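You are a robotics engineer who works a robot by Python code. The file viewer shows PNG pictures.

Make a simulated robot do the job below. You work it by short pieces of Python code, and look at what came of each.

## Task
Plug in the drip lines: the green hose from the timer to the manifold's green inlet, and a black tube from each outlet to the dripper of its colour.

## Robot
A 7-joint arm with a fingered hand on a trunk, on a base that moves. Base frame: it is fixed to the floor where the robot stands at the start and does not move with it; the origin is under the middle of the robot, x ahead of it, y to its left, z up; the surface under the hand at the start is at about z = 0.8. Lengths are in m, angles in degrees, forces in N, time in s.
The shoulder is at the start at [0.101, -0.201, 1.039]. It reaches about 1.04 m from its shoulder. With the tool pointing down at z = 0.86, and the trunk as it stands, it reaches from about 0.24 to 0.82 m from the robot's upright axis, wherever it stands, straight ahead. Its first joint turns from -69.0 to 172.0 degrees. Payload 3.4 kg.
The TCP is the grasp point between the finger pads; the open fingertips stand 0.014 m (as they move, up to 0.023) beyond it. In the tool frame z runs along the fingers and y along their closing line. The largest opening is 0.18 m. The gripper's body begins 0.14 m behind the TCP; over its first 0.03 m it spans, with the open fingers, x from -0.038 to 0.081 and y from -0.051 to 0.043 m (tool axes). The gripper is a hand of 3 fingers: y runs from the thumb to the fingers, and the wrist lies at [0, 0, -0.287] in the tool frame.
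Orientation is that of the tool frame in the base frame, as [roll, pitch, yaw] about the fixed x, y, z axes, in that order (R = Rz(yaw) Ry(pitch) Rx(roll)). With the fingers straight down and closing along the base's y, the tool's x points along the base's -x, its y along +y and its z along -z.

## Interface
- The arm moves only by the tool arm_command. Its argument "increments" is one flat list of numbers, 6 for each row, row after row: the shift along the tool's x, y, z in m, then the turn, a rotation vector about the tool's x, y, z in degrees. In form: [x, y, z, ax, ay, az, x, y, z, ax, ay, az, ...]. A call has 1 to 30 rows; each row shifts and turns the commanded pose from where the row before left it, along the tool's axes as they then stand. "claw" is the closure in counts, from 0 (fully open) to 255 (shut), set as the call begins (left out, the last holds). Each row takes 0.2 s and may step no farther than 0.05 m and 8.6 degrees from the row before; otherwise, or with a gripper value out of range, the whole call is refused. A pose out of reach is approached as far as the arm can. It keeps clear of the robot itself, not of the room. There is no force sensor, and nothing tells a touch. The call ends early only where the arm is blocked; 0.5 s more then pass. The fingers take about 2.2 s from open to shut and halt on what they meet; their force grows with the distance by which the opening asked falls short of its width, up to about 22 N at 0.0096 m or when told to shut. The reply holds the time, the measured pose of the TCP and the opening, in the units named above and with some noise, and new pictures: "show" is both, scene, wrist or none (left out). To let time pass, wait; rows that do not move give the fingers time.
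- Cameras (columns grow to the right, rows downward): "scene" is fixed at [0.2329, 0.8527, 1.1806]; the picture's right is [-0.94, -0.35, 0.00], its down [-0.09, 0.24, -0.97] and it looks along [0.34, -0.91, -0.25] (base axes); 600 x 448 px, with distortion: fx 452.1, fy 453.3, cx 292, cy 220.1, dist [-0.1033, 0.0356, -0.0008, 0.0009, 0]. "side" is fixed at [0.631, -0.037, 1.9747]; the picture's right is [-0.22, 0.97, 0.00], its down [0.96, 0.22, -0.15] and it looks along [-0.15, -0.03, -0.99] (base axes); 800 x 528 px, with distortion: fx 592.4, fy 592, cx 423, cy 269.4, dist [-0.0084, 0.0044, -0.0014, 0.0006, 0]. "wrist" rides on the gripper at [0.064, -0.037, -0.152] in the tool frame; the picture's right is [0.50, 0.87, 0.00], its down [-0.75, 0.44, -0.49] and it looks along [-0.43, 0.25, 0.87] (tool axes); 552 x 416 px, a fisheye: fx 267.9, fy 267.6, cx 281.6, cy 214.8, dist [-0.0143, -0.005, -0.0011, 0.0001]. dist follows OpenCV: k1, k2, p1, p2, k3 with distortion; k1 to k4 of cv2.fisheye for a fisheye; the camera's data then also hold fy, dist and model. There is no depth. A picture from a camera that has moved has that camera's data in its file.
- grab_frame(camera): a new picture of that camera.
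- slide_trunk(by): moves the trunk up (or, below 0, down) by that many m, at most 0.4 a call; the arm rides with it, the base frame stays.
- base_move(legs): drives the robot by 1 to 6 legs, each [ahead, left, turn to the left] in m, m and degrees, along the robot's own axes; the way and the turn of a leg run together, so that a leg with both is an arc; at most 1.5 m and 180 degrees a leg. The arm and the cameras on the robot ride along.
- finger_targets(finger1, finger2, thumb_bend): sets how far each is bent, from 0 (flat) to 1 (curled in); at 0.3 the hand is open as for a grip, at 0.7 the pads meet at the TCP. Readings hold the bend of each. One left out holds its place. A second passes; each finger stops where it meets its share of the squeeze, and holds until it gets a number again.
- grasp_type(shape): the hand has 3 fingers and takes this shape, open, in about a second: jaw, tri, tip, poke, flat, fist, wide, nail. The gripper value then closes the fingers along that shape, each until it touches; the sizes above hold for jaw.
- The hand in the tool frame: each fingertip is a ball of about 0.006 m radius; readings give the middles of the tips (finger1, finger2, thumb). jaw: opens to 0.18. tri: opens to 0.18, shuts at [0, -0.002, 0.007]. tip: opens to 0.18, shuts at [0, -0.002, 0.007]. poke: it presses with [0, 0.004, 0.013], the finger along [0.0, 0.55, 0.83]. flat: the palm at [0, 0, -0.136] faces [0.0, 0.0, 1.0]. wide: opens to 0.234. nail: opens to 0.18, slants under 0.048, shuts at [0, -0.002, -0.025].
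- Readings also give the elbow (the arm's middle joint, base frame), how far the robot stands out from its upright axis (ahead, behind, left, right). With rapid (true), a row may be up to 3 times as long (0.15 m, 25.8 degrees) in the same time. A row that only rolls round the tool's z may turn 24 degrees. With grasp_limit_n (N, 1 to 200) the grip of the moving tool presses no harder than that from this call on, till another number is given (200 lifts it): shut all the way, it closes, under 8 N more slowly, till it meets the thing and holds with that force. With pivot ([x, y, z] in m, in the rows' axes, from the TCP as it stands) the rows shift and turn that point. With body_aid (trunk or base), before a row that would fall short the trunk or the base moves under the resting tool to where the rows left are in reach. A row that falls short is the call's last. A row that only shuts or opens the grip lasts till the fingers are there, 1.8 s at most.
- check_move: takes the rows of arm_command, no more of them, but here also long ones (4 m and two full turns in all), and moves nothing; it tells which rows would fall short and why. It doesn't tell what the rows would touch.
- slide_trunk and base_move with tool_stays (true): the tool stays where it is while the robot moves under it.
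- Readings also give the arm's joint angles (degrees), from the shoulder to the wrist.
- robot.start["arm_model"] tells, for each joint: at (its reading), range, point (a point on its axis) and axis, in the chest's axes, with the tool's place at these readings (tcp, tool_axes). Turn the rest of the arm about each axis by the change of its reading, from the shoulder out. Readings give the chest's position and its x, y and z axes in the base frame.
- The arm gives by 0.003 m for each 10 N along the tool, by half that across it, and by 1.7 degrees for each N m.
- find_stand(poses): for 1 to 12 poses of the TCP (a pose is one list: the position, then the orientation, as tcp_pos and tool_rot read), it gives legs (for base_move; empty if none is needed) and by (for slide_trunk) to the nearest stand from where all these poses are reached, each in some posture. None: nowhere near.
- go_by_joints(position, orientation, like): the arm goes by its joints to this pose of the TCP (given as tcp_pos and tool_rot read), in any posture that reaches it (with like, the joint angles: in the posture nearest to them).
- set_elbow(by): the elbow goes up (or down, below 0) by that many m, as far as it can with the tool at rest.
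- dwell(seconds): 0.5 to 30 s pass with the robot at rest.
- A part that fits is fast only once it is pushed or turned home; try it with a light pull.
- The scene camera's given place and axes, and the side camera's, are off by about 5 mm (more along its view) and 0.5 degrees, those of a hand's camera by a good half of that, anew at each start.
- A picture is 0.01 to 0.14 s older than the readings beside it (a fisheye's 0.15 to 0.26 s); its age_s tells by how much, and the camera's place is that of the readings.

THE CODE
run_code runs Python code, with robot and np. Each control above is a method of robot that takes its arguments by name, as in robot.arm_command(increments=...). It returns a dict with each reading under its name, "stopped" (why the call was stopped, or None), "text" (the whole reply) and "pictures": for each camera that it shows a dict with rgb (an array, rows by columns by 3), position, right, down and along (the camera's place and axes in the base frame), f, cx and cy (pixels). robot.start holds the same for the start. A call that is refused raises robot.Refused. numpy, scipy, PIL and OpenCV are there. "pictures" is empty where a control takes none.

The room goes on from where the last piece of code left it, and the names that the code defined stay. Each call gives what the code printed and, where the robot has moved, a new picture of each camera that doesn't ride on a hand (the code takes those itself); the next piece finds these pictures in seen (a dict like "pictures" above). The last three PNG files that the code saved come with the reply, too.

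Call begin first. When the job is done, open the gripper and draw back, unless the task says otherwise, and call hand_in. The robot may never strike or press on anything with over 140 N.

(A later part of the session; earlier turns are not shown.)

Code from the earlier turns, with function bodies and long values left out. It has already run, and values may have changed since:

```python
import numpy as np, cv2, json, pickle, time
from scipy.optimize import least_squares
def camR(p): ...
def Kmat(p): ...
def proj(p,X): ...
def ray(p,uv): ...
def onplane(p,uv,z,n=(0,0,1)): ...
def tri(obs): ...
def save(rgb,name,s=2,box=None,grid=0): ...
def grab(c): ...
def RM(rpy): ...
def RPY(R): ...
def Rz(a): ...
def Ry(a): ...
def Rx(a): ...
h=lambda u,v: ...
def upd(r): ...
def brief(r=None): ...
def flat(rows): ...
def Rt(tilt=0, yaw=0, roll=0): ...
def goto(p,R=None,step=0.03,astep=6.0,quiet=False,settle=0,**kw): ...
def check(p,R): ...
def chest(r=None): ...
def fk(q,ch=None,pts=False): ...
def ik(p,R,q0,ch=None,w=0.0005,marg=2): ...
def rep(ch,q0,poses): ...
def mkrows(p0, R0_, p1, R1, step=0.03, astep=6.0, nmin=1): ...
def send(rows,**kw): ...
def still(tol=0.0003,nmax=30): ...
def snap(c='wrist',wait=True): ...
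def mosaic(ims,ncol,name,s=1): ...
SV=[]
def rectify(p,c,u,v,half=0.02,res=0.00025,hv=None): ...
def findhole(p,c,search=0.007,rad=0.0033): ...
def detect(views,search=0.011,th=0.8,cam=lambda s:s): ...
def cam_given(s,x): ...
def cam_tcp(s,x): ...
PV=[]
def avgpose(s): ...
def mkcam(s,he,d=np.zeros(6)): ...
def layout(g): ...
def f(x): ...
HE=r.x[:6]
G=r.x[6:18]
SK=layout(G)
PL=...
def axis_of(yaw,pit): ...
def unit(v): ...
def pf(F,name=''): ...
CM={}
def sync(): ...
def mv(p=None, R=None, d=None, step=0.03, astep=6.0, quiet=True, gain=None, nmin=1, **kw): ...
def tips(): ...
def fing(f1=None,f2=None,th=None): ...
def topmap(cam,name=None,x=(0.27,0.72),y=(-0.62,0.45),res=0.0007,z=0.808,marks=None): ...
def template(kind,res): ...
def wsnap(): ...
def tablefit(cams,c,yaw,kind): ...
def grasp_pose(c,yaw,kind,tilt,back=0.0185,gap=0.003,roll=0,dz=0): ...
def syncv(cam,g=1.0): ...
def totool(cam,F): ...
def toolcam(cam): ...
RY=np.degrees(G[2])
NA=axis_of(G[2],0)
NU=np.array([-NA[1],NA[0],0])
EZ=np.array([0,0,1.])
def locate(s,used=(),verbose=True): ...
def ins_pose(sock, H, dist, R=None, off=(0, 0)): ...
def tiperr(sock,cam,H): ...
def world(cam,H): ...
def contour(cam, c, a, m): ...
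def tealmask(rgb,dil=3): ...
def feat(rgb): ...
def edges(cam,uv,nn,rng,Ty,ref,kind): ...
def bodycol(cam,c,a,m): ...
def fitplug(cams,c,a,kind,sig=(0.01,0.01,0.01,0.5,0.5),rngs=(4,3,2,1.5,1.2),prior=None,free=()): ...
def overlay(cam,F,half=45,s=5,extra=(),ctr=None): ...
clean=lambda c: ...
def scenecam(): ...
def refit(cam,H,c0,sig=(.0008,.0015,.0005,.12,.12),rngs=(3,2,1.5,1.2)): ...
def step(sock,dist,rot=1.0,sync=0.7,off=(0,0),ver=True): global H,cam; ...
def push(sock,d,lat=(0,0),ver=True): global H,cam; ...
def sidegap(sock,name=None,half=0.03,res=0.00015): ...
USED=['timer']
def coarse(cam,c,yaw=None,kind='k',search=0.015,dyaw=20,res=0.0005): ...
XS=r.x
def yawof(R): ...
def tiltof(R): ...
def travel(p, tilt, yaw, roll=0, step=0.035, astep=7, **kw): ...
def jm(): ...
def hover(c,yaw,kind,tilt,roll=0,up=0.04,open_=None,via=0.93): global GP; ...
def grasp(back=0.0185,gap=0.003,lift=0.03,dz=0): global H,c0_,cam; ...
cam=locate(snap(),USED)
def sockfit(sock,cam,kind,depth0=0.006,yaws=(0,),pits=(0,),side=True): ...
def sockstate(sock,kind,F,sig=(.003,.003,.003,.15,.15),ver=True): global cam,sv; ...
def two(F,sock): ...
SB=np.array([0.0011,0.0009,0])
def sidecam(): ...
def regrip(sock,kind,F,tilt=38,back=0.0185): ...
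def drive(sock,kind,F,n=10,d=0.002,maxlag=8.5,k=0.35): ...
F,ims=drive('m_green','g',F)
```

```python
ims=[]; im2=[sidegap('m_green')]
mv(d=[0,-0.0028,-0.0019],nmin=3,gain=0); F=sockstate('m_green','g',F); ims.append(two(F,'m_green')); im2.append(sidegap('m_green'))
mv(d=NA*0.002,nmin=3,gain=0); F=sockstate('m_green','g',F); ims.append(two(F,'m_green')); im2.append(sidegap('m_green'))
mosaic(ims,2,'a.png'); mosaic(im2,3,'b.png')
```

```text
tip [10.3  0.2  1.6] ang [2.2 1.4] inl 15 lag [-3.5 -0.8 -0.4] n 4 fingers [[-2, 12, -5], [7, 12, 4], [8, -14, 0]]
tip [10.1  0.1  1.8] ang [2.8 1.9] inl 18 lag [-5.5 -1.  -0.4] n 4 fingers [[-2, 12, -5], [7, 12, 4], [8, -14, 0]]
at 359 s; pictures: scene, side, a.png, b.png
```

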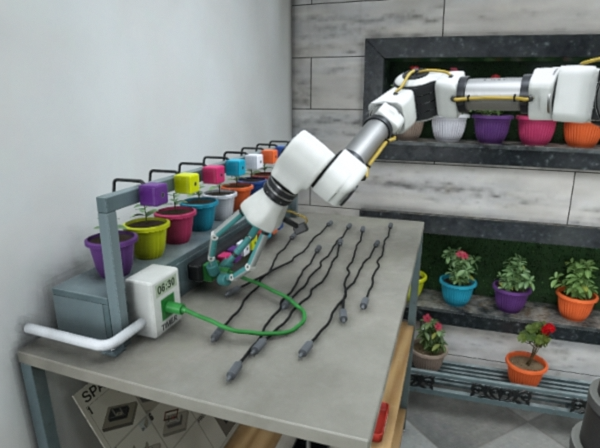

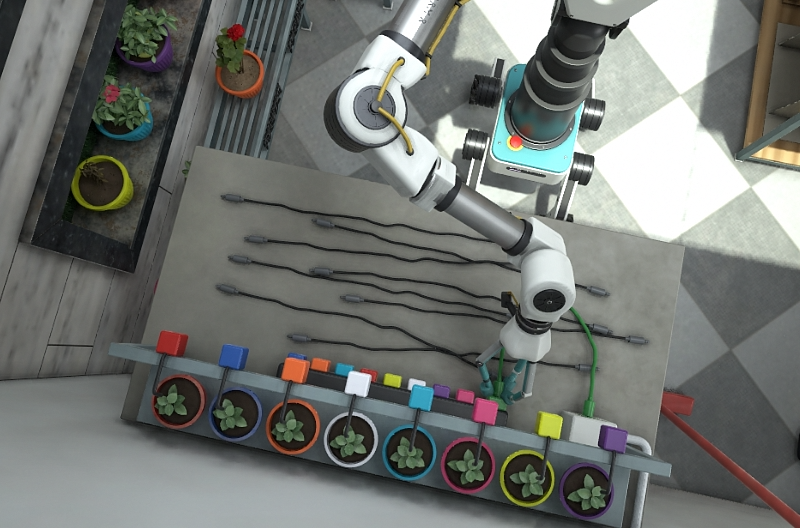

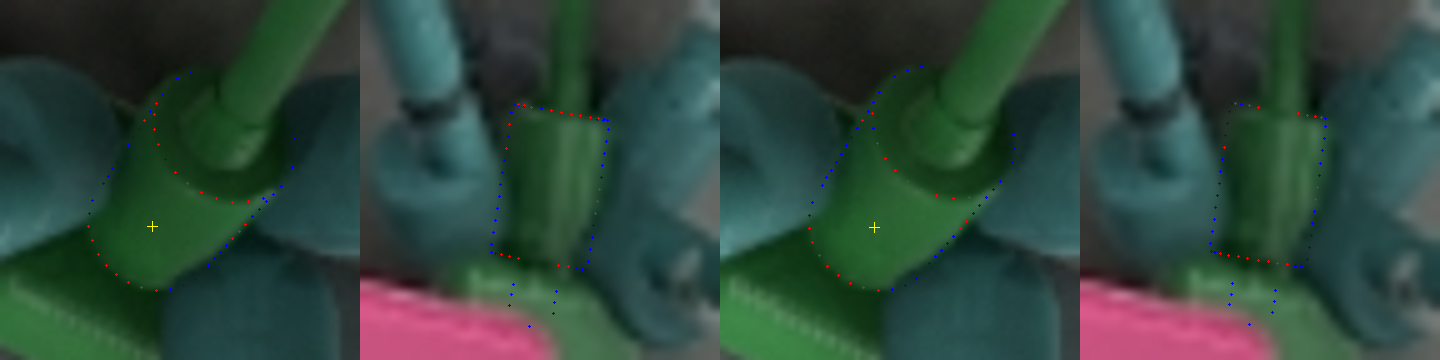

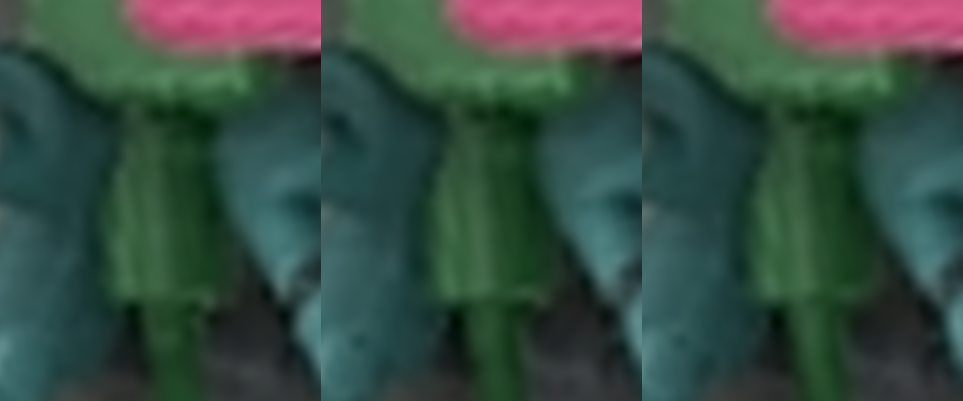

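```python
ims=[]; im2=[]
mv(d=F['lag']/1000,nmin=3,gain=0); fing(th=0.59)
F=regrip('m_green','g',F,tilt=40,back=0.0195); im2.append(sidegap('m_green'))
for i in range(4):
    mv(d=NA*0.002+F['lag']/1000*[0,0.5,0.5],nmin=2,gain=0); F=sockstate('m_green','g',F); ims.append(two(F,'m_green')); im2.append(sidegap('m_green'))
    if F['lag'][0]<-5.5: break
mosaic(ims,2,'a.png'); mosaic(im2,5,'b.png')
```

```text
not still
tip [10.7  0.1  1.3] ang [1.9 1.6] inl 32 lag [ 0.6  3.3 -1.2] n 3 fingers [[2, 22, -2], [8, 17, 6], [7, -19, 2]]
tip [11.  -0.4  0.8] ang [2.2 1.1] inl 29 lag [-0.9 -3.4  0.5] n 4 fingers [[-12, 16, -1], [-2, 15, 5], [-9, -25, 2]]
tip [10.3  0.   1.7] ang [0.1 3.6] inl 15 lag [ 0.4 -0.4  0.8] n 4 fingers [[-9, 12, -3], [0, 13, 6], [-3, -14, -1]]
tip [10.3  0.3  1.7] ang [0.9 3.7] inl 15 lag [-1.2 -0.2  0.4] n 4 fingers [[-9, 13, -3], [-1, 12, 5], [-2, -13, -1]]
tip [10.5 -0.4  1.3] ang [0.1 3.5] inl 16 lag [-2.4 -0.4  0.2] n 4 fingers [[-9, 12, -2], [0, 12, 5], [-2, -13, -1]]
tip [11.4 -0.8  1.4] ang [-1.2  4.1] inl 15 lag [-0.5 -0.3  0.4] n 4 fingers [[-8, 12, -2], [1, 12, 6], [2, -14, 0]]
tip [11.1  0.   1.7] ang [1.6 4.4] inl 15 lag [-1.9 -0.2  0.4] n 4 fingers [[-6, 13, -3], [2, 12, 5], [2, -14, -1]]
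at 392 s; pictures: scene, side, a.png, b.png
```

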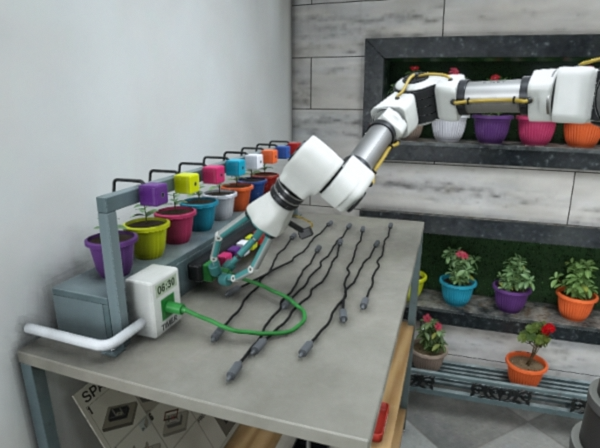

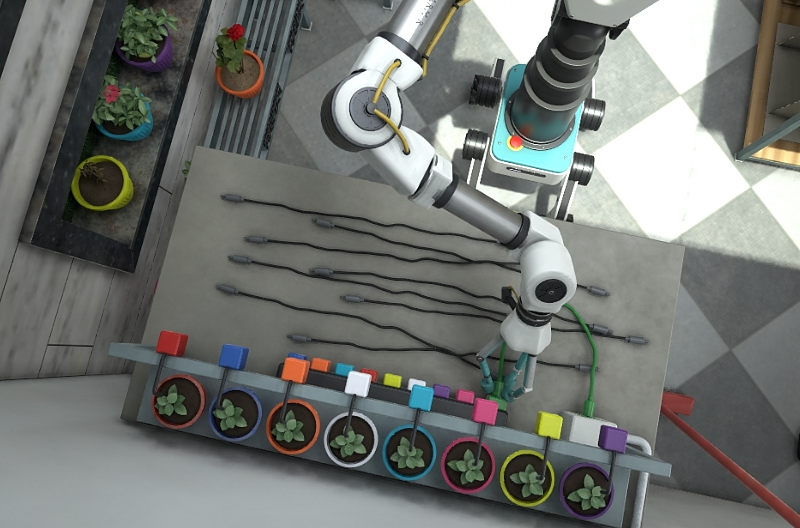

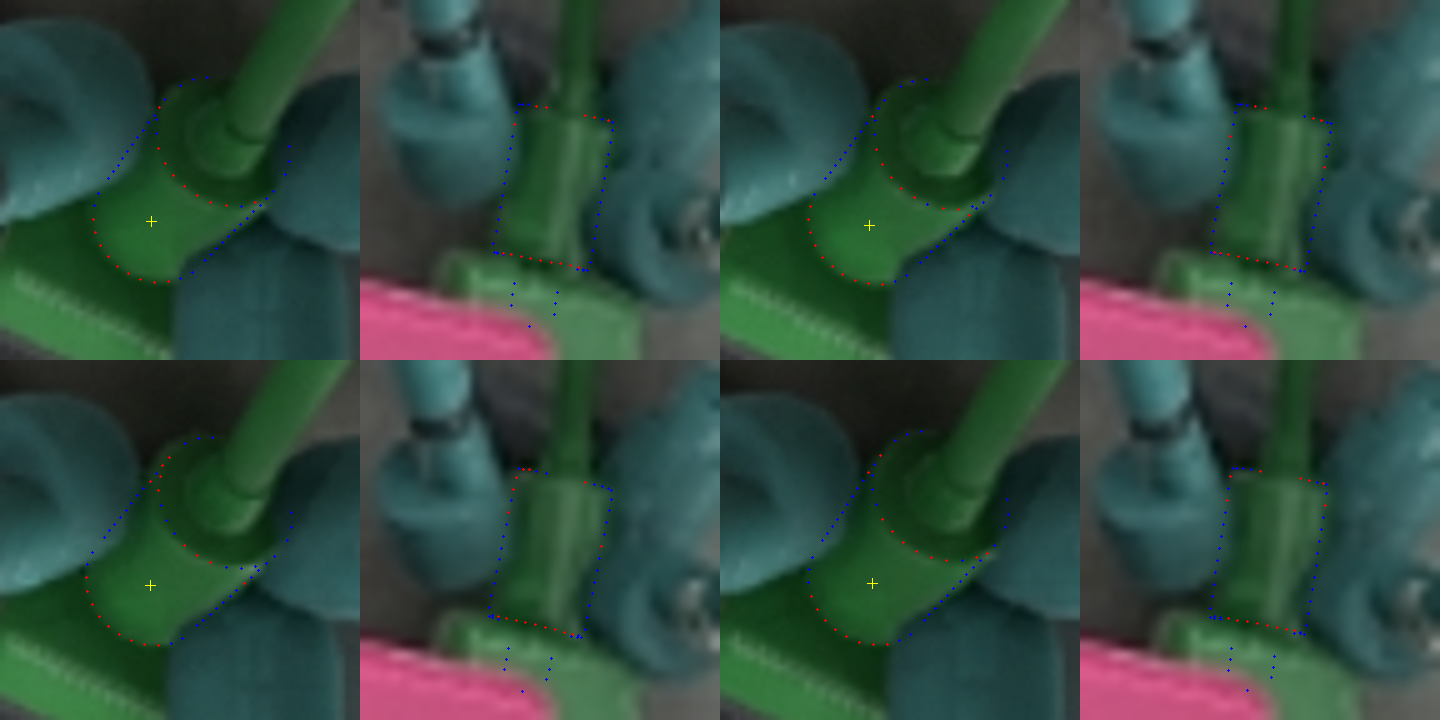

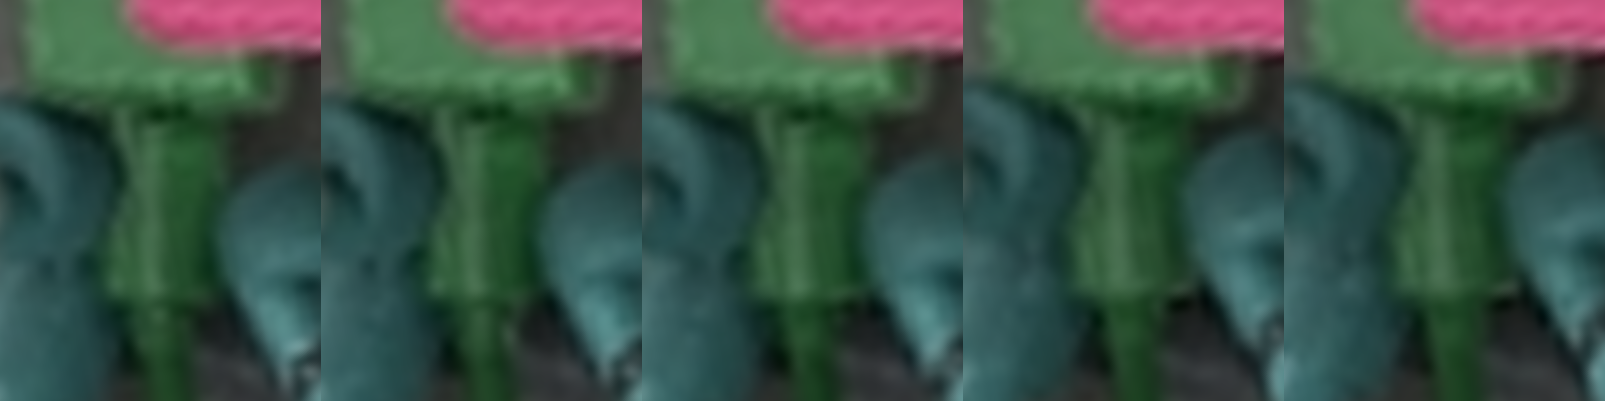

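```python
ims=[]; im2=[]
for d in (0.002,0.0015):
    mv(d=NA*d,nmin=2,gain=0); F=sockstate('m_green','g',F); im2.append(sidegap('m_green'))
mv(d=F['lag']/1000,nmin=3,gain=0); F=sockstate('m_green','g',F); im2.append(sidegap('m_green'))
mv(d=-NA*0.002,nmin=3,gain=0); F=sockstate('m_green','g',F); im2.append(sidegap('m_green'))
def release(F,kind):
    mv(d=F['lag']/1000,nmin=3,gain=0); fing(th=0.595 if kind=='g' else 0.62); mv(d=CM['R']@[0,0.003,0],nmin=4,gain=0)
    mv(d=CM['R']@[0,0,-0.015]+[0,0,0.015],step=0.006,gain=0); mv(d=[-0.02,0,0.025],step=0.012,gain=0)
release(F,'g'); USED.append('m_green'); F=sockstate('m_green','g',F); im2.append(sidegap('m_green')); im2.append(sidegap('timer'))
mosaic(im2,6,'b.png',0.85); save(two(F,'m_green'),'a.png',1.5)
```

```text
tip [11.4 -0.8  1.6] ang [-0.9  4.1] inl 14 lag [-3.3  0.2  0.8] n 4 fingers [[-7, 12, -3], [1, 13, 5], [3, -13, 0]]
tip [11.4 -0.6  1.3] ang [-0.9  3.7] inl 13 lag [-3.5  0.4  1.2] n 4 fingers [[-6, 12, -3], [1, 12, 5], [4, -14, 0]]
tip [11.1 -0.1  1.5] ang [0.3 3.7] inl 13 lag [-0.7 -0.1  0.3] n 4 fingers [[-6, 12, -2], [2, 12, 6], [3, -14, 0]]
tip [11.4 -0.5  0.8] ang [-0.5  2. ] inl 14 lag [ 1.  -0.3  0.3] n 4 fingers [[-7, 12, -3], [0, 12, 6], [3, -14, 0]]
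tip [11.6  1.7 -0.6] ang [3.6 1.1] inl 33 lag [0.1 0.2 0.2] n 8 fingers [[-33, 18, 53], [-21, 17, 60], [-29, -16, 56]]
at 404 s; pictures: scene, side, b.png, a.png
```

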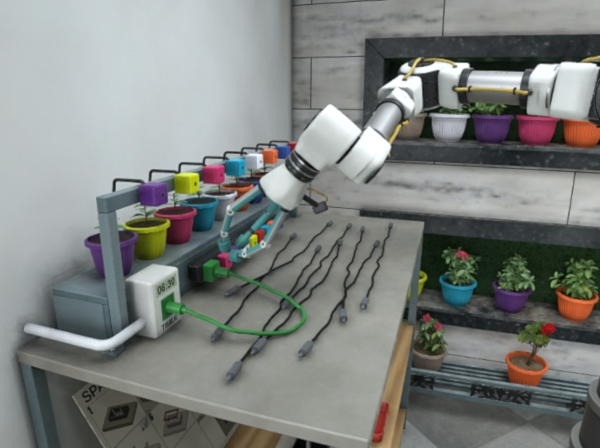

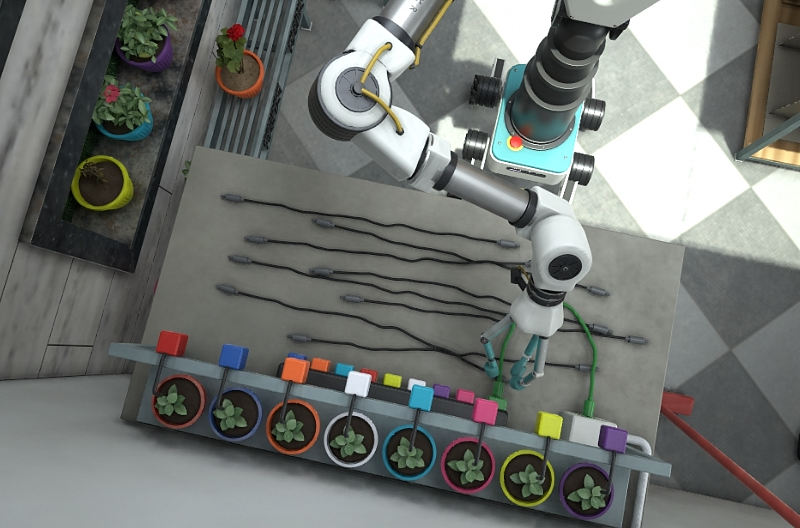

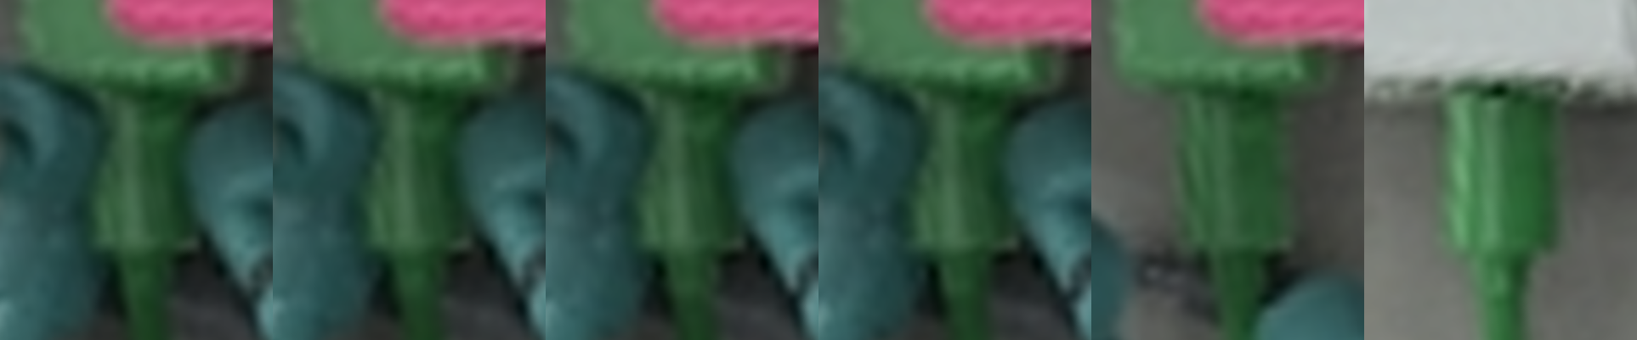

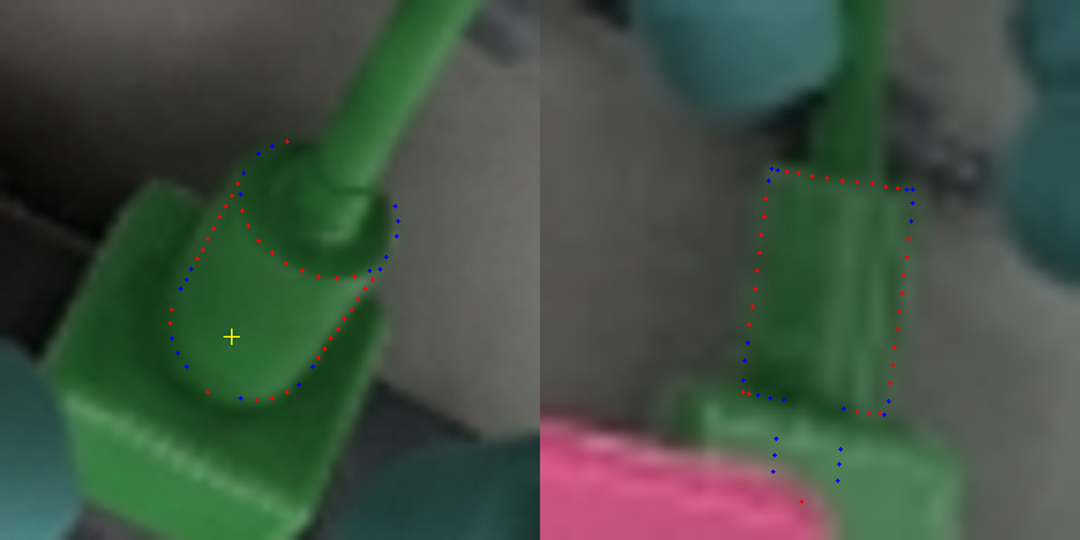

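```python
def regrip_far(sock,kind,tilt=42,back=0.0195,depth=0.011):
    m=PL[kind]; R=Rt(tilt,RY); F=dict(c=SK[sock]+NA*(depth-m['Lb']-m['L']/2),a=NA)
    fing(0.70,0.70,0.565 if kind=='g' else 0.59)
    def pose(F,gap): return F['c']+F['a']*(m['L']/2-back)-R@np.array([0,0.0033-m['R']-0.006-gap,0.008])
    p=pose(F,0.003)
    mv(p+[-0.02,0,0.035],R,step=0.02); F=sockstate(sock,kind,F,sig=(.002,.001,.001,.05,.05)); syncv(cam)
    p=pose(F,0.003); mv(p+[-0.004,0,0.018],R,step=0.008,gain=0); mv(p,R,step=0.005,gain=0); F=sockstate(sock,kind,F,sig=(.002,.001,.001,.05,.05)); syncv(cam)
    mv(pose(F,-0.0005),R,step=0.002,gain=0); fing(th=0.70); return sockstate(sock,kind,F,sig=(.002,.001,.001,.05,.05))
mv([0.59,0.2,0.92],step=0.02)
F=regrip_far('timer','g'); ims=[two(F,'timer')]; im2=[sidegap('timer')]
for i in range(4):
    mv(d=NA*0.002+F['lag']/1000*[0,0.5,0.5],nmin=2,gain=0); F=sockstate('timer','g',F); im2.append(sidegap('timer'))
    if F['lag'][0]<-5: break
ims.append(two(F,'timer'))
mosaic(ims,2,'a.png'); mosaic(im2,5,'b.png')
```

```text
tip [11.3 -0.   1.2] ang [-1.   3.2] inl 32 lag [ 0.2 -0.6 -1.3] n 2 fingers [[-30, 17, 33], [-18, 17, 40], [-22, -23, 36]]
tip [11.  -0.5  1.6] ang [-0.9  2.9] inl 32 lag [0.5 0.5 0.8] n 0 fingers [[-11, 19, -3], [0, 19, 4], [-4, -21, 1]]
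tip [10.7 -1.6  0.1] ang [-3.9  1.3] inl 16 lag [-0.  -0.3 -0.1] n 0 fingers [[-11, 12, -3], [-3, 13, 5], [-3, -13, -2]]
tip [10.6 -2.4  0.3] ang [-3.6  1.3] inl 15 lag [-1.5 -1.   0. ] n 0 fingers [[-11, 13, -3], [-2, 12, 5], [-2, -13, -1]]
tip [10.4 -3.2 -0.1] ang [-5.9  1.4] inl 15 lag [-3.3  0.5 -0.2] n 0 fingers [[-11, 13, -3], [-4, 13, 5], [-1, -13, -1]]
tip [10.7 -3.7  1. ] ang [-6.1  3. ] inl 14 lag [-4.3  0.4  0.2] n 0 fingers [[-11, 14, -3], [-3, 14, 5], [-1, -12, -1]]
tip [10.9 -2.3  0.9] ang [-3.2  1.1] inl 17 lag [-1.1 -1.2 -0. ] n 0 fingers [[-7, 12, -7], [2, 14, 4], [4, -12, -3]]
at 424 s; pictures: scene, side, a.png, b.png
```

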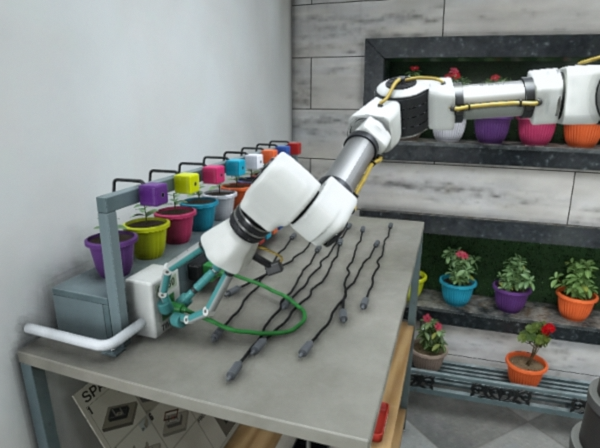

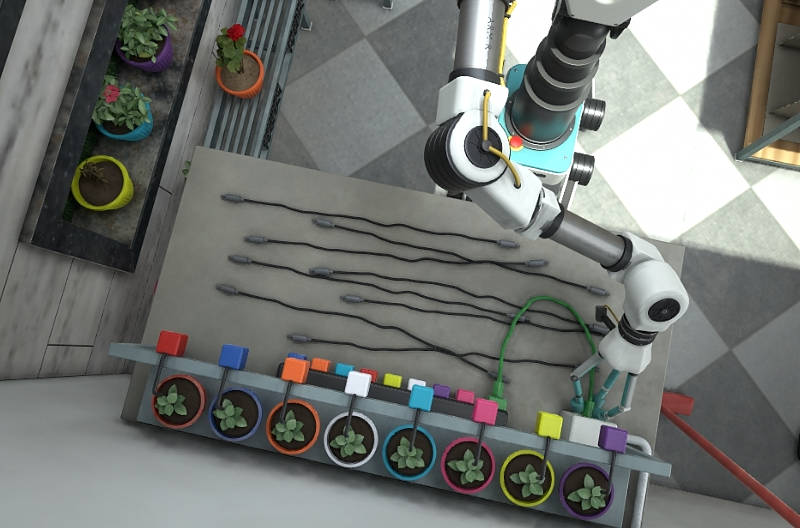

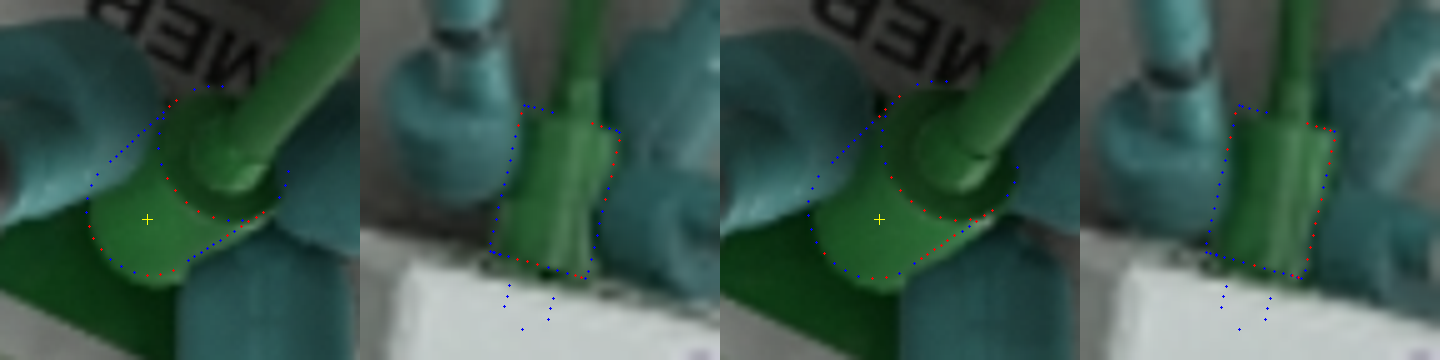

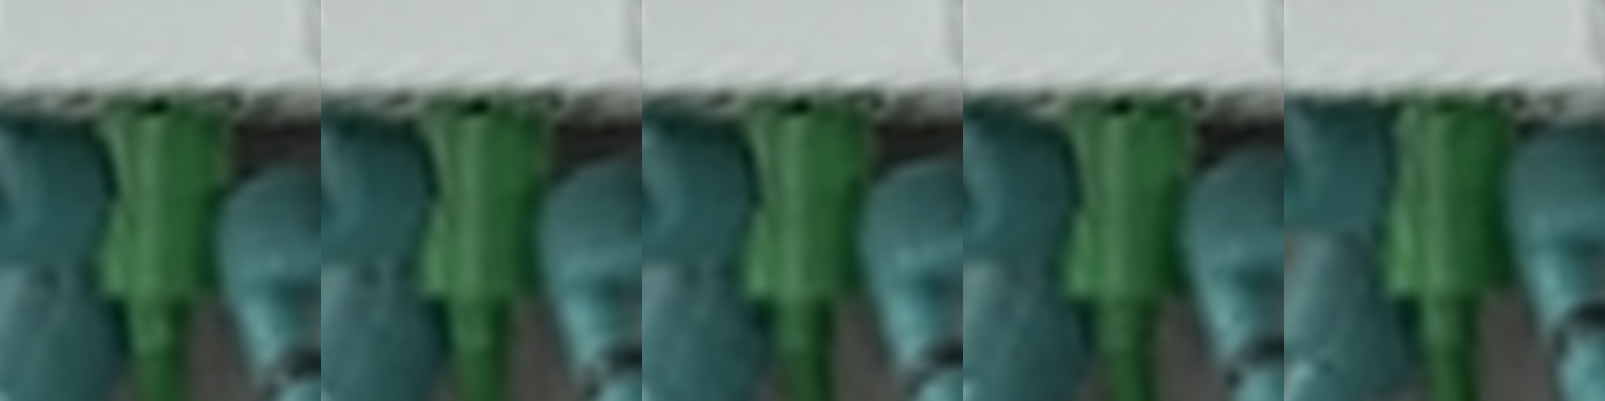

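```python
im2=[]
mv(d=NA*0.002,nmin=2,gain=0); F=sockstate('timer','g',F); im2.append(sidegap('timer'))
mv(d=F['lag']/1000-NA*0.0015,nmin=3,gain=0); F=sockstate('timer','g',F); im2.append(sidegap('timer'))
release(F,'g'); F['c']=SK['timer']-NA*0.014; F['a']=NA; F=sockstate('timer','g',F); im2.append(sidegap('timer')); im2.append(sidegap('m_green'))
mosaic(im2,4,'b.png',0.85)
mv([0.5,0.3,0.98],Rt(20,0)); 
def park():
    travel([0.30,0.30,1.0],10,0)
park(); print(jm()); topmap(sidecam(),'a.png')
```

```text
tip [11.3 -0.8  1.4] ang [-0.4  3.1] inl 15 lag [-3.1 -1.8 -0.8] n 0 fingers [[-7, 11, -6], [2, 13, 4], [3, -13, -3]]
tip [11.3 -2.4  0.1] ang [-5.5 -0.5] inl 16 lag [-0.3 -0.9 -1.4] n 0 fingers [[-7, 13, -6], [0, 14, 2], [2, -12, -4]]
tip [11.2  0.1  1.1] ang [1.1 1.9] inl 36 lag [-0.6  0.2 -0.9] n 2 fingers [[-36, 17, 46], [-24, 17, 52], [-30, -18, 50]]
(array([107.1,   2.5, -85.5, 121.4,  94.6, -92.7,  28.6]), np.float64(22.299999999999997))
at 451 s; pictures: scene, side, b.png, a.png
```

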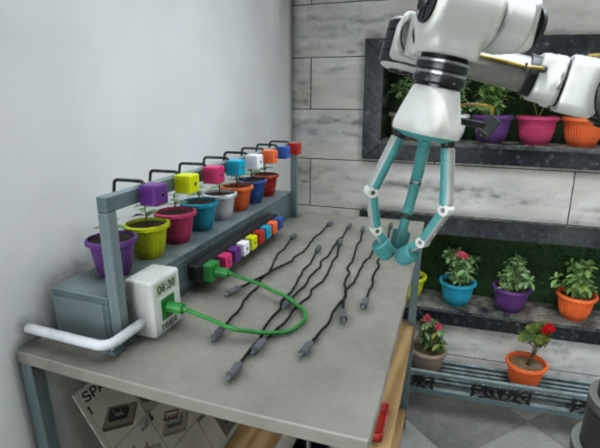

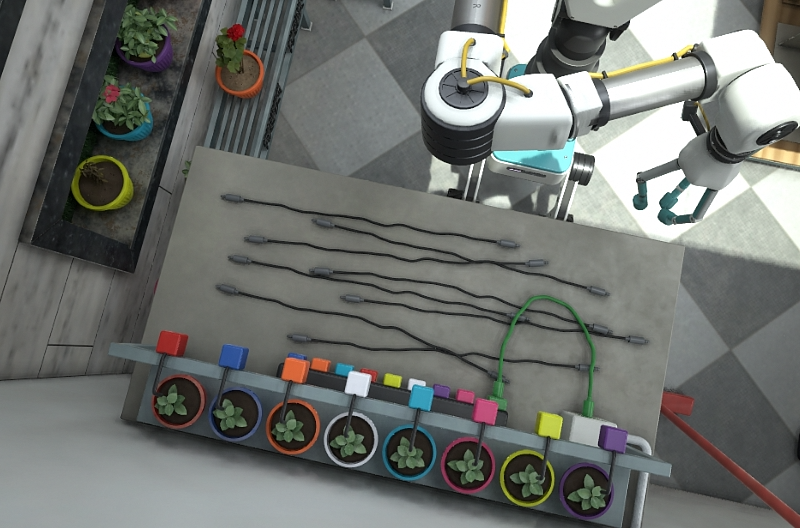

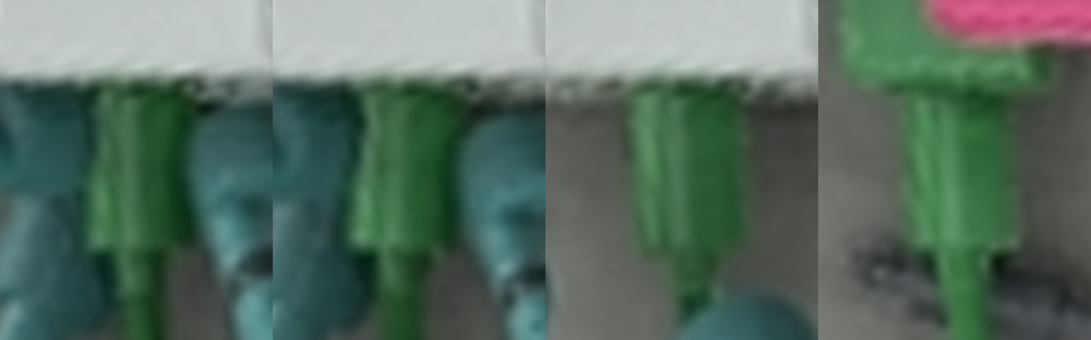

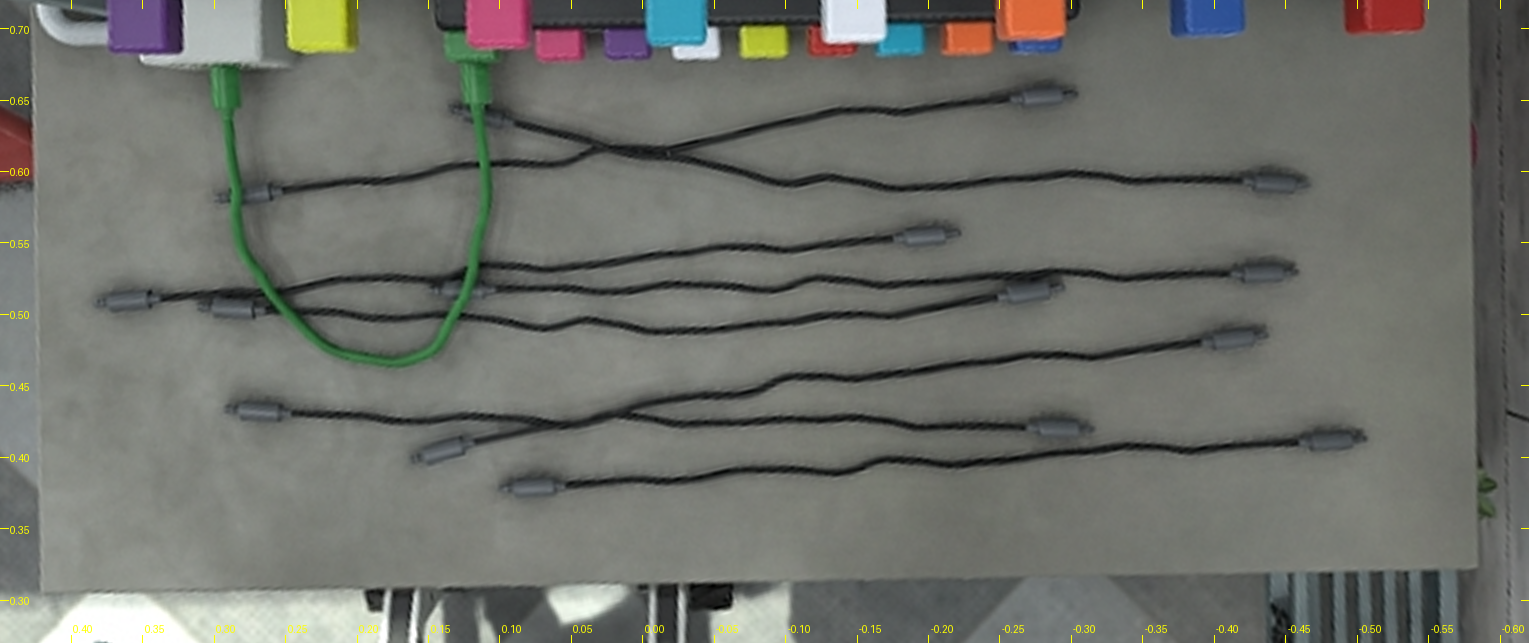

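```python
sc,c,y=coarse(sidecam(),[0.378,0.075],92,'k'); print(sc,c,y)
cam,F=hover(c,y,'k',25)
ims=[overlay(cam,F,36,6)]+grasp(lift=0.025)
mosaic(ims,4,'a.png')
```

```text
0.07817032188177109 [0.3795 0.0765 0.8092] 92.0
hover c [0.3774 0.0726 0.8092] yaw 92.8 pit 0.2 sd [0.07 0.2  0.2 ] [0.3 0.4] inl 45
score 0.077 shift [-2.1 -3.9 -0. ] J (array([  82.9,   56.2,  -89.1,  133.2,   86.3,  -64.1, -106.5]), np.float64(10.800000000000011)) elbow [0.1929, -0.372, 1.1463]
down lag [ 1.3 -0.2  0.5]
in tool [ -4.5 -12.   10.5] [-0.912  0.008  0.41 ] inl 38 tips [  6.6   4.4   6.4  -5.9   3.7   8.8   0.6 -29.4   7.5]
closed c [-0.0048 -0.0087  0.0108] yaw 176.1 pit 24.8 sd [0.26 0.16 0.48] [0.7 0.8] inl 9
tips [  7.1   3.6   6.9  -7.9   4.8   9.    1.  -13.    8.9]
lifted c [-0.0045 -0.009   0.0108] yaw 176.1 pit 24.8 sd [0.8  1.47 0.5 ] [6.5 6.7] inl 0
tips [ 5.8  4.2  8.4 -7.1  4.   6.8  0.6 -7.3  6.3] [0.7, 0.69, 0.7]
at 468 s; pictures: scene, side, a.png
```

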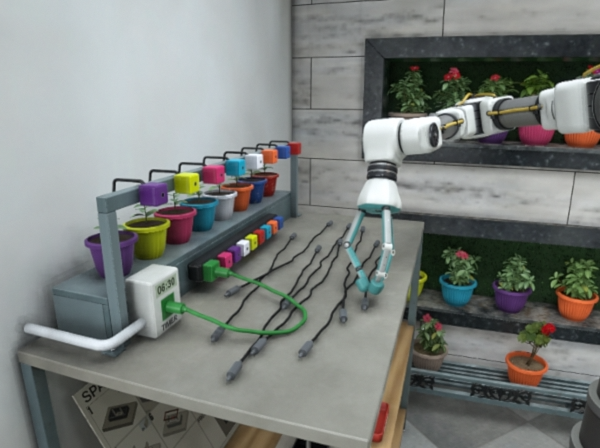

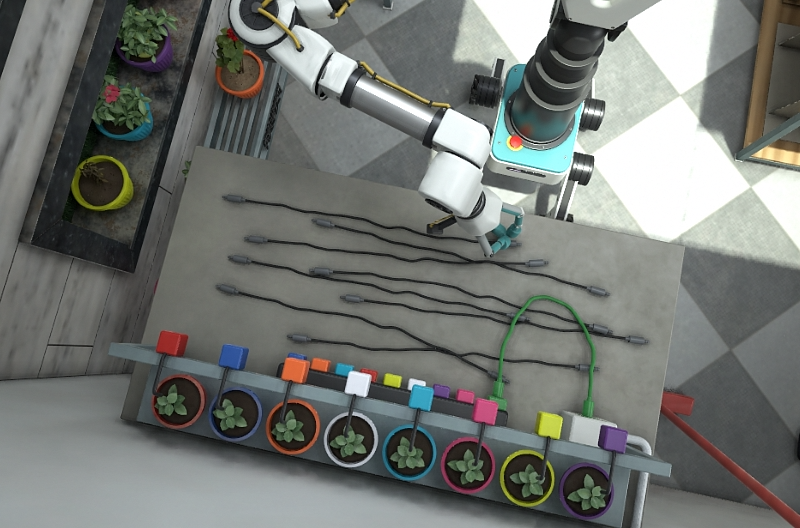

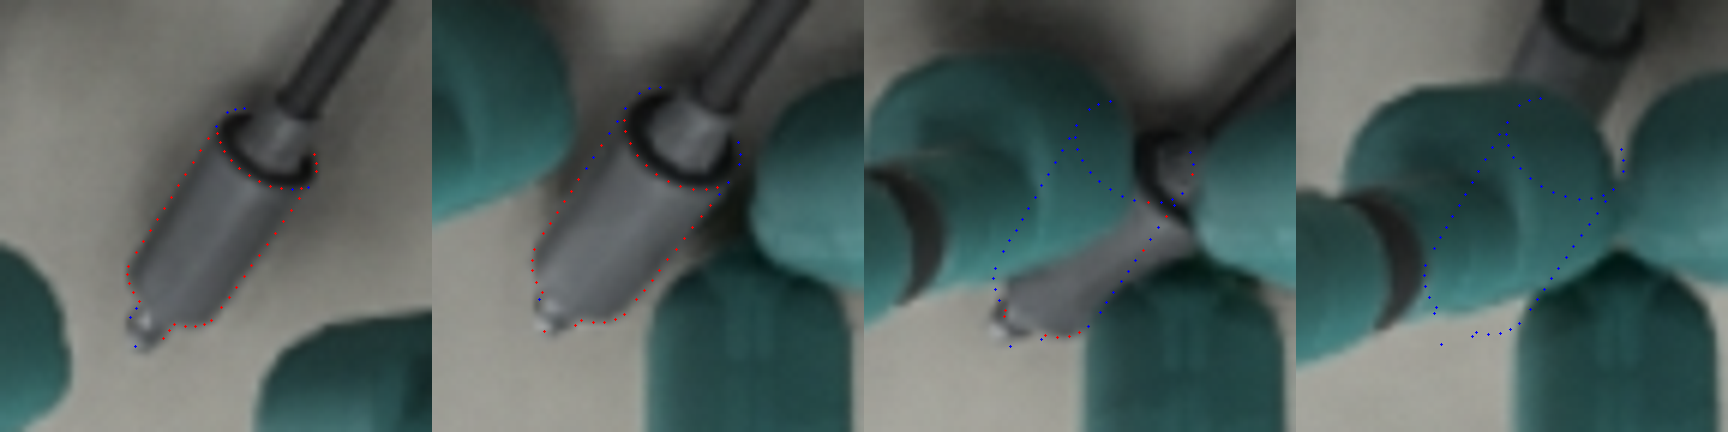

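```python
fing(0.55,0.55,0.5)
CV=[]; cP=np.array([0.378,0.075,0.809])
for tl,yw,up,off in [(25,92,0.05,(0,0)),(38,80,0.04,(0.02,0.0)),(0,92,0.035,(0,0)),(0,30,0.035,(0,0)),(20,0,0.04,(0.04,0)),(0,-40,0.035,(0,0)),(25,-90,0.045,(0,0)),(38,-60,0.045,(0.01,0)),(0,-110,0.035,(0,0))]:
    travel(cP+[off[0],off[1],up+0.02],tl,yw); CV.append(snap()); print(jm()[1],end=' ')
cv=[clean(mkcam(s,HE)) for s in CV]
sc,c,y=coarse(cv[2],cP,92,'k'); print(sc,c,y)
Fs=[tablefit([cm],coarse(cm,c,y,'k',search=0.006,dyaw=4)[1],y,'k') for cm in cv]
for f_ in Fs: pf(f_)
mosaic([overlay(cm,f_,30,5) for cm,f_ in zip(cv,Fs)],5,'a.png')
```

```text
11.800000000000011 10.300000000000011 14.900000000000006 15.199999999999989 6.699999999999989 15.0 16.700000000000003 15.299999999999997 15.099999999999994 0.09438379108905792 [0.376  0.0785 0.8092] 100.0
 c [0.3761 0.0764 0.8092] yaw 99.2 pit 0.2 sd [0.08 0.17 0.2 ] [0.3 0.4] inl 50
 c [0.3766 0.0745 0.8092] yaw 98.9 pit 0.1 sd [0.09 0.29 0.2 ] [0.3 0.5] inl 31
 c [0.3761 0.0778 0.8092] yaw 99.1 pit -0.2 sd [0.07 0.1  0.2 ] [0.3 0.4] inl 49
 c [0.3769 0.0779 0.8092] yaw 99.3 pit -0.1 sd [0.08 0.1  0.2 ] [0.3 0.5] inl 49
 c [0.3762 0.0784 0.8092] yaw 98.9 pit -0.6 sd [0.1  0.09 0.19] [0.4 0.5] inl 43
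 c [0.3771 0.0784 0.8092] yaw 99.2 pit 0.0 sd [0.1  0.09 0.2 ] [0.4 0.5] inl 37
 c [0.3778 0.08   0.8092] yaw 99.9 pit 0.2 sd [0.09 0.18 0.2 ] [0.3 0.4] inl 36
 c [0.3754 0.081  0.8091] yaw 99.6 pit 0.1 sd [0.15 0.18 0.2 ] [0.4 0.4] inl 34
 c [0.3783 0.0787 0.8093] yaw 99.9 pit -0.4 sd [0.06 0.11 0.2 ] [0.3 0.5] inl 43
at 496 s; pictures: scene, side, a.png
```

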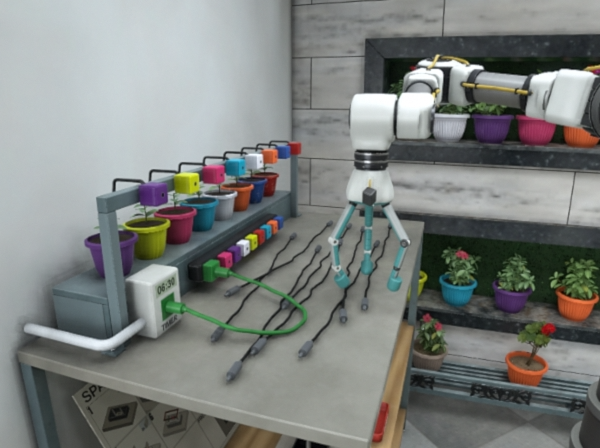

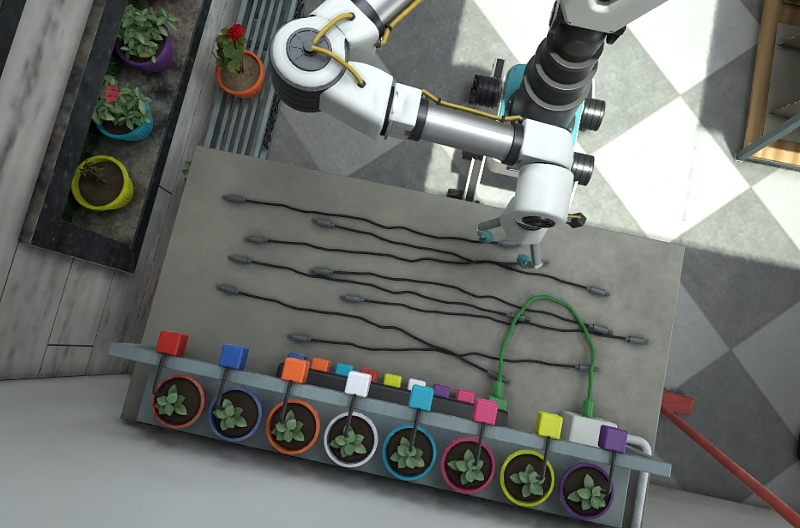

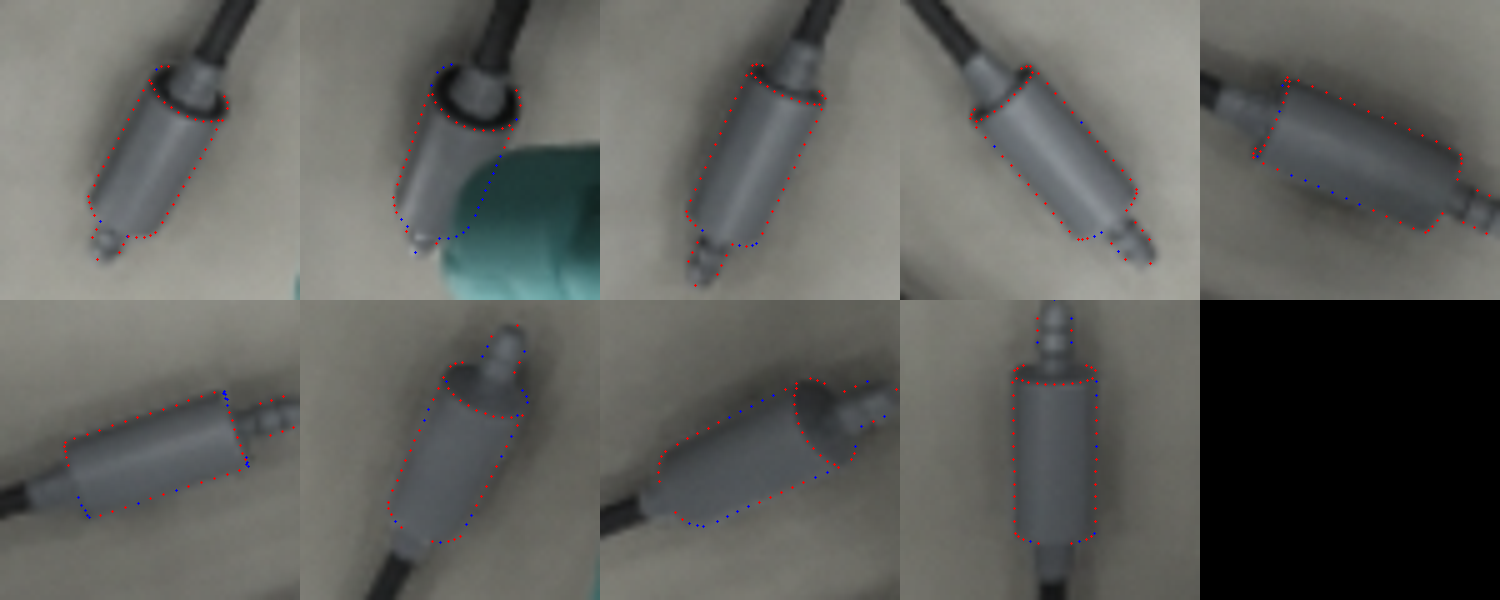

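```python
SKo=dict(SK); HEo=HE.copy()
Osv=detect(SV,search=0.005,th=0.75)
views=SV+PV+CV; nS=len(SV); nP=len(PV)
plugs=[('g',np.array([0.3688,0.2266,0.8114]),87.3,list(range(nS,nS+nP))),('k',np.array([0.4312,0.2667,0.809]),87.3,list(range(nS,nS+nP))),('k',np.array([0.3768,0.078,0.808]),99.3,list(range(nS+nP,len(views))))]
ED=[]
for j,(kind,c,y,idx) in enumerate(plugs):
    for i in idx:
        cm=clean(mkcam(views[i],HE)); f_=Fs[i-nS-nP] if j==2 else tablefit([cm],c,y,kind)
        uv,nn,W,Ty=contour(cm,f_['c'],f_['a'],PL[kind]); E,w=edges(cm,uv,nn,1.2,Ty,bodycol(cm,f_['c'],f_['a'],PL[kind]),kind)
        ED.append((j,i,E,nn,np.sqrt(w*W*(Ty!=2))))
# holes also in the new views
for i in range(nS,len(views)):
    cm=mkcam(views[i],HE)
    for k,c in SK.items():
        d=c-cm['position']; u=proj(cm,c)[0]
        if (k in USED and i>=nS+nP) or np.linalg.norm(d)>0.48 or d[0]/np.linalg.norm(d)<0.45 or np.hypot(u[0]-281,u[1]-215)>265 or not(10<u[1]<406): continue
        X,s_,_=findhole(cm,c,0.005)
        if X is not None and s_>0.8: Osv.append((i,k,proj(cm,X)[0],s_))
print(len(Osv),len(ED))
def f(x):
    L=layout(x[6:18]); pl=x[18:33].reshape(3,5); dm=x[33:37]; D=x[37:].reshape(-1,6); cs_=[mkcam(s,x[:6],d) for s,d in zip(views,D)]
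    M={'g':dict(PL['g'],R=dm[0],L=dm[1]),'k':dict(PL['k'],R=dm[2],L=dm[3])}
    re=[((contour(cs_[i],pl[j,:3],axis_of(*pl[j,3:]),M[plugs[j][0]])[0]-E)*nn).sum(1)*w/0.4 for j,i,E,nn,w in ED]
    return np.r_[np.concatenate([proj(cs_[i],L[k])[0]-uv for i,k,uv,_ in Osv])/0.08,np.concatenate(re),(D[:,:3]/0.0005).ravel(),(D[:,3:]/0.001).ravel(),x[:3]/0.003,x[3:6]/0.005,pl[:,4]/0.01]
x0=np.r_[HE,G,np.ravel([np.r_[c,np.radians(y),0] for _,c,y,_ in plugs]),0.009,0.0275,0.0067,0.0272,np.zeros(6*len(views))]
t=time.time(); r=least_squares(f,x0,loss='soft_l1',f_scale=1.5,x_scale=0.001,max_nfev=12); print(time.time()-t)
sdv=np.sqrt(np.diag(np.linalg.inv(r.jac.T@r.jac)))
print('HE',r.x[:6]*1000,HE*1000,sdv[:6]*1000); print('G',r.x[6:18],G); print(r.x[18:33].reshape(3,5)); print(r.x[33:37]*1000); print((r.x[37:].reshape(-1,6)*1000).std(0))
```

```text
134 15
196.05216360092163
HE [ 1.2305 -2.1423  0.5551 -3.194  -3.1884 -2.0228] [ 1.2221 -1.3721 -0.3188 -2.3836 -2.6532 -1.7922] [0.2451 0.2039 0.4647 0.5904 0.617  0.4809]
G [ 0.6729  0.2723  0.0165  0.8436  1.0339  0.046   0.1001 -0.2194 -0.1604  0.0097 -0.0001  0.    ] [ 0.6725  0.2728  0.0166  0.8445  1.0347  0.046   0.1    -0.2193 -0.1603  0.0097 -0.0001  0.0002]
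[[ 0.3687  0.227   0.8076  1.5261 -0.0016]
 [ 0.432   0.2675  0.8052  1.5298  0.0027]
 [ 0.3772  0.078   0.8057  1.7332 -0.0032]]
[ 9.1528 27.4812  6.8661 27.3759]
[0.442  0.3702 0.3845 0.5571 0.5749 0.8036]
at 496 s; pictures: none, as the robot has not moved
```

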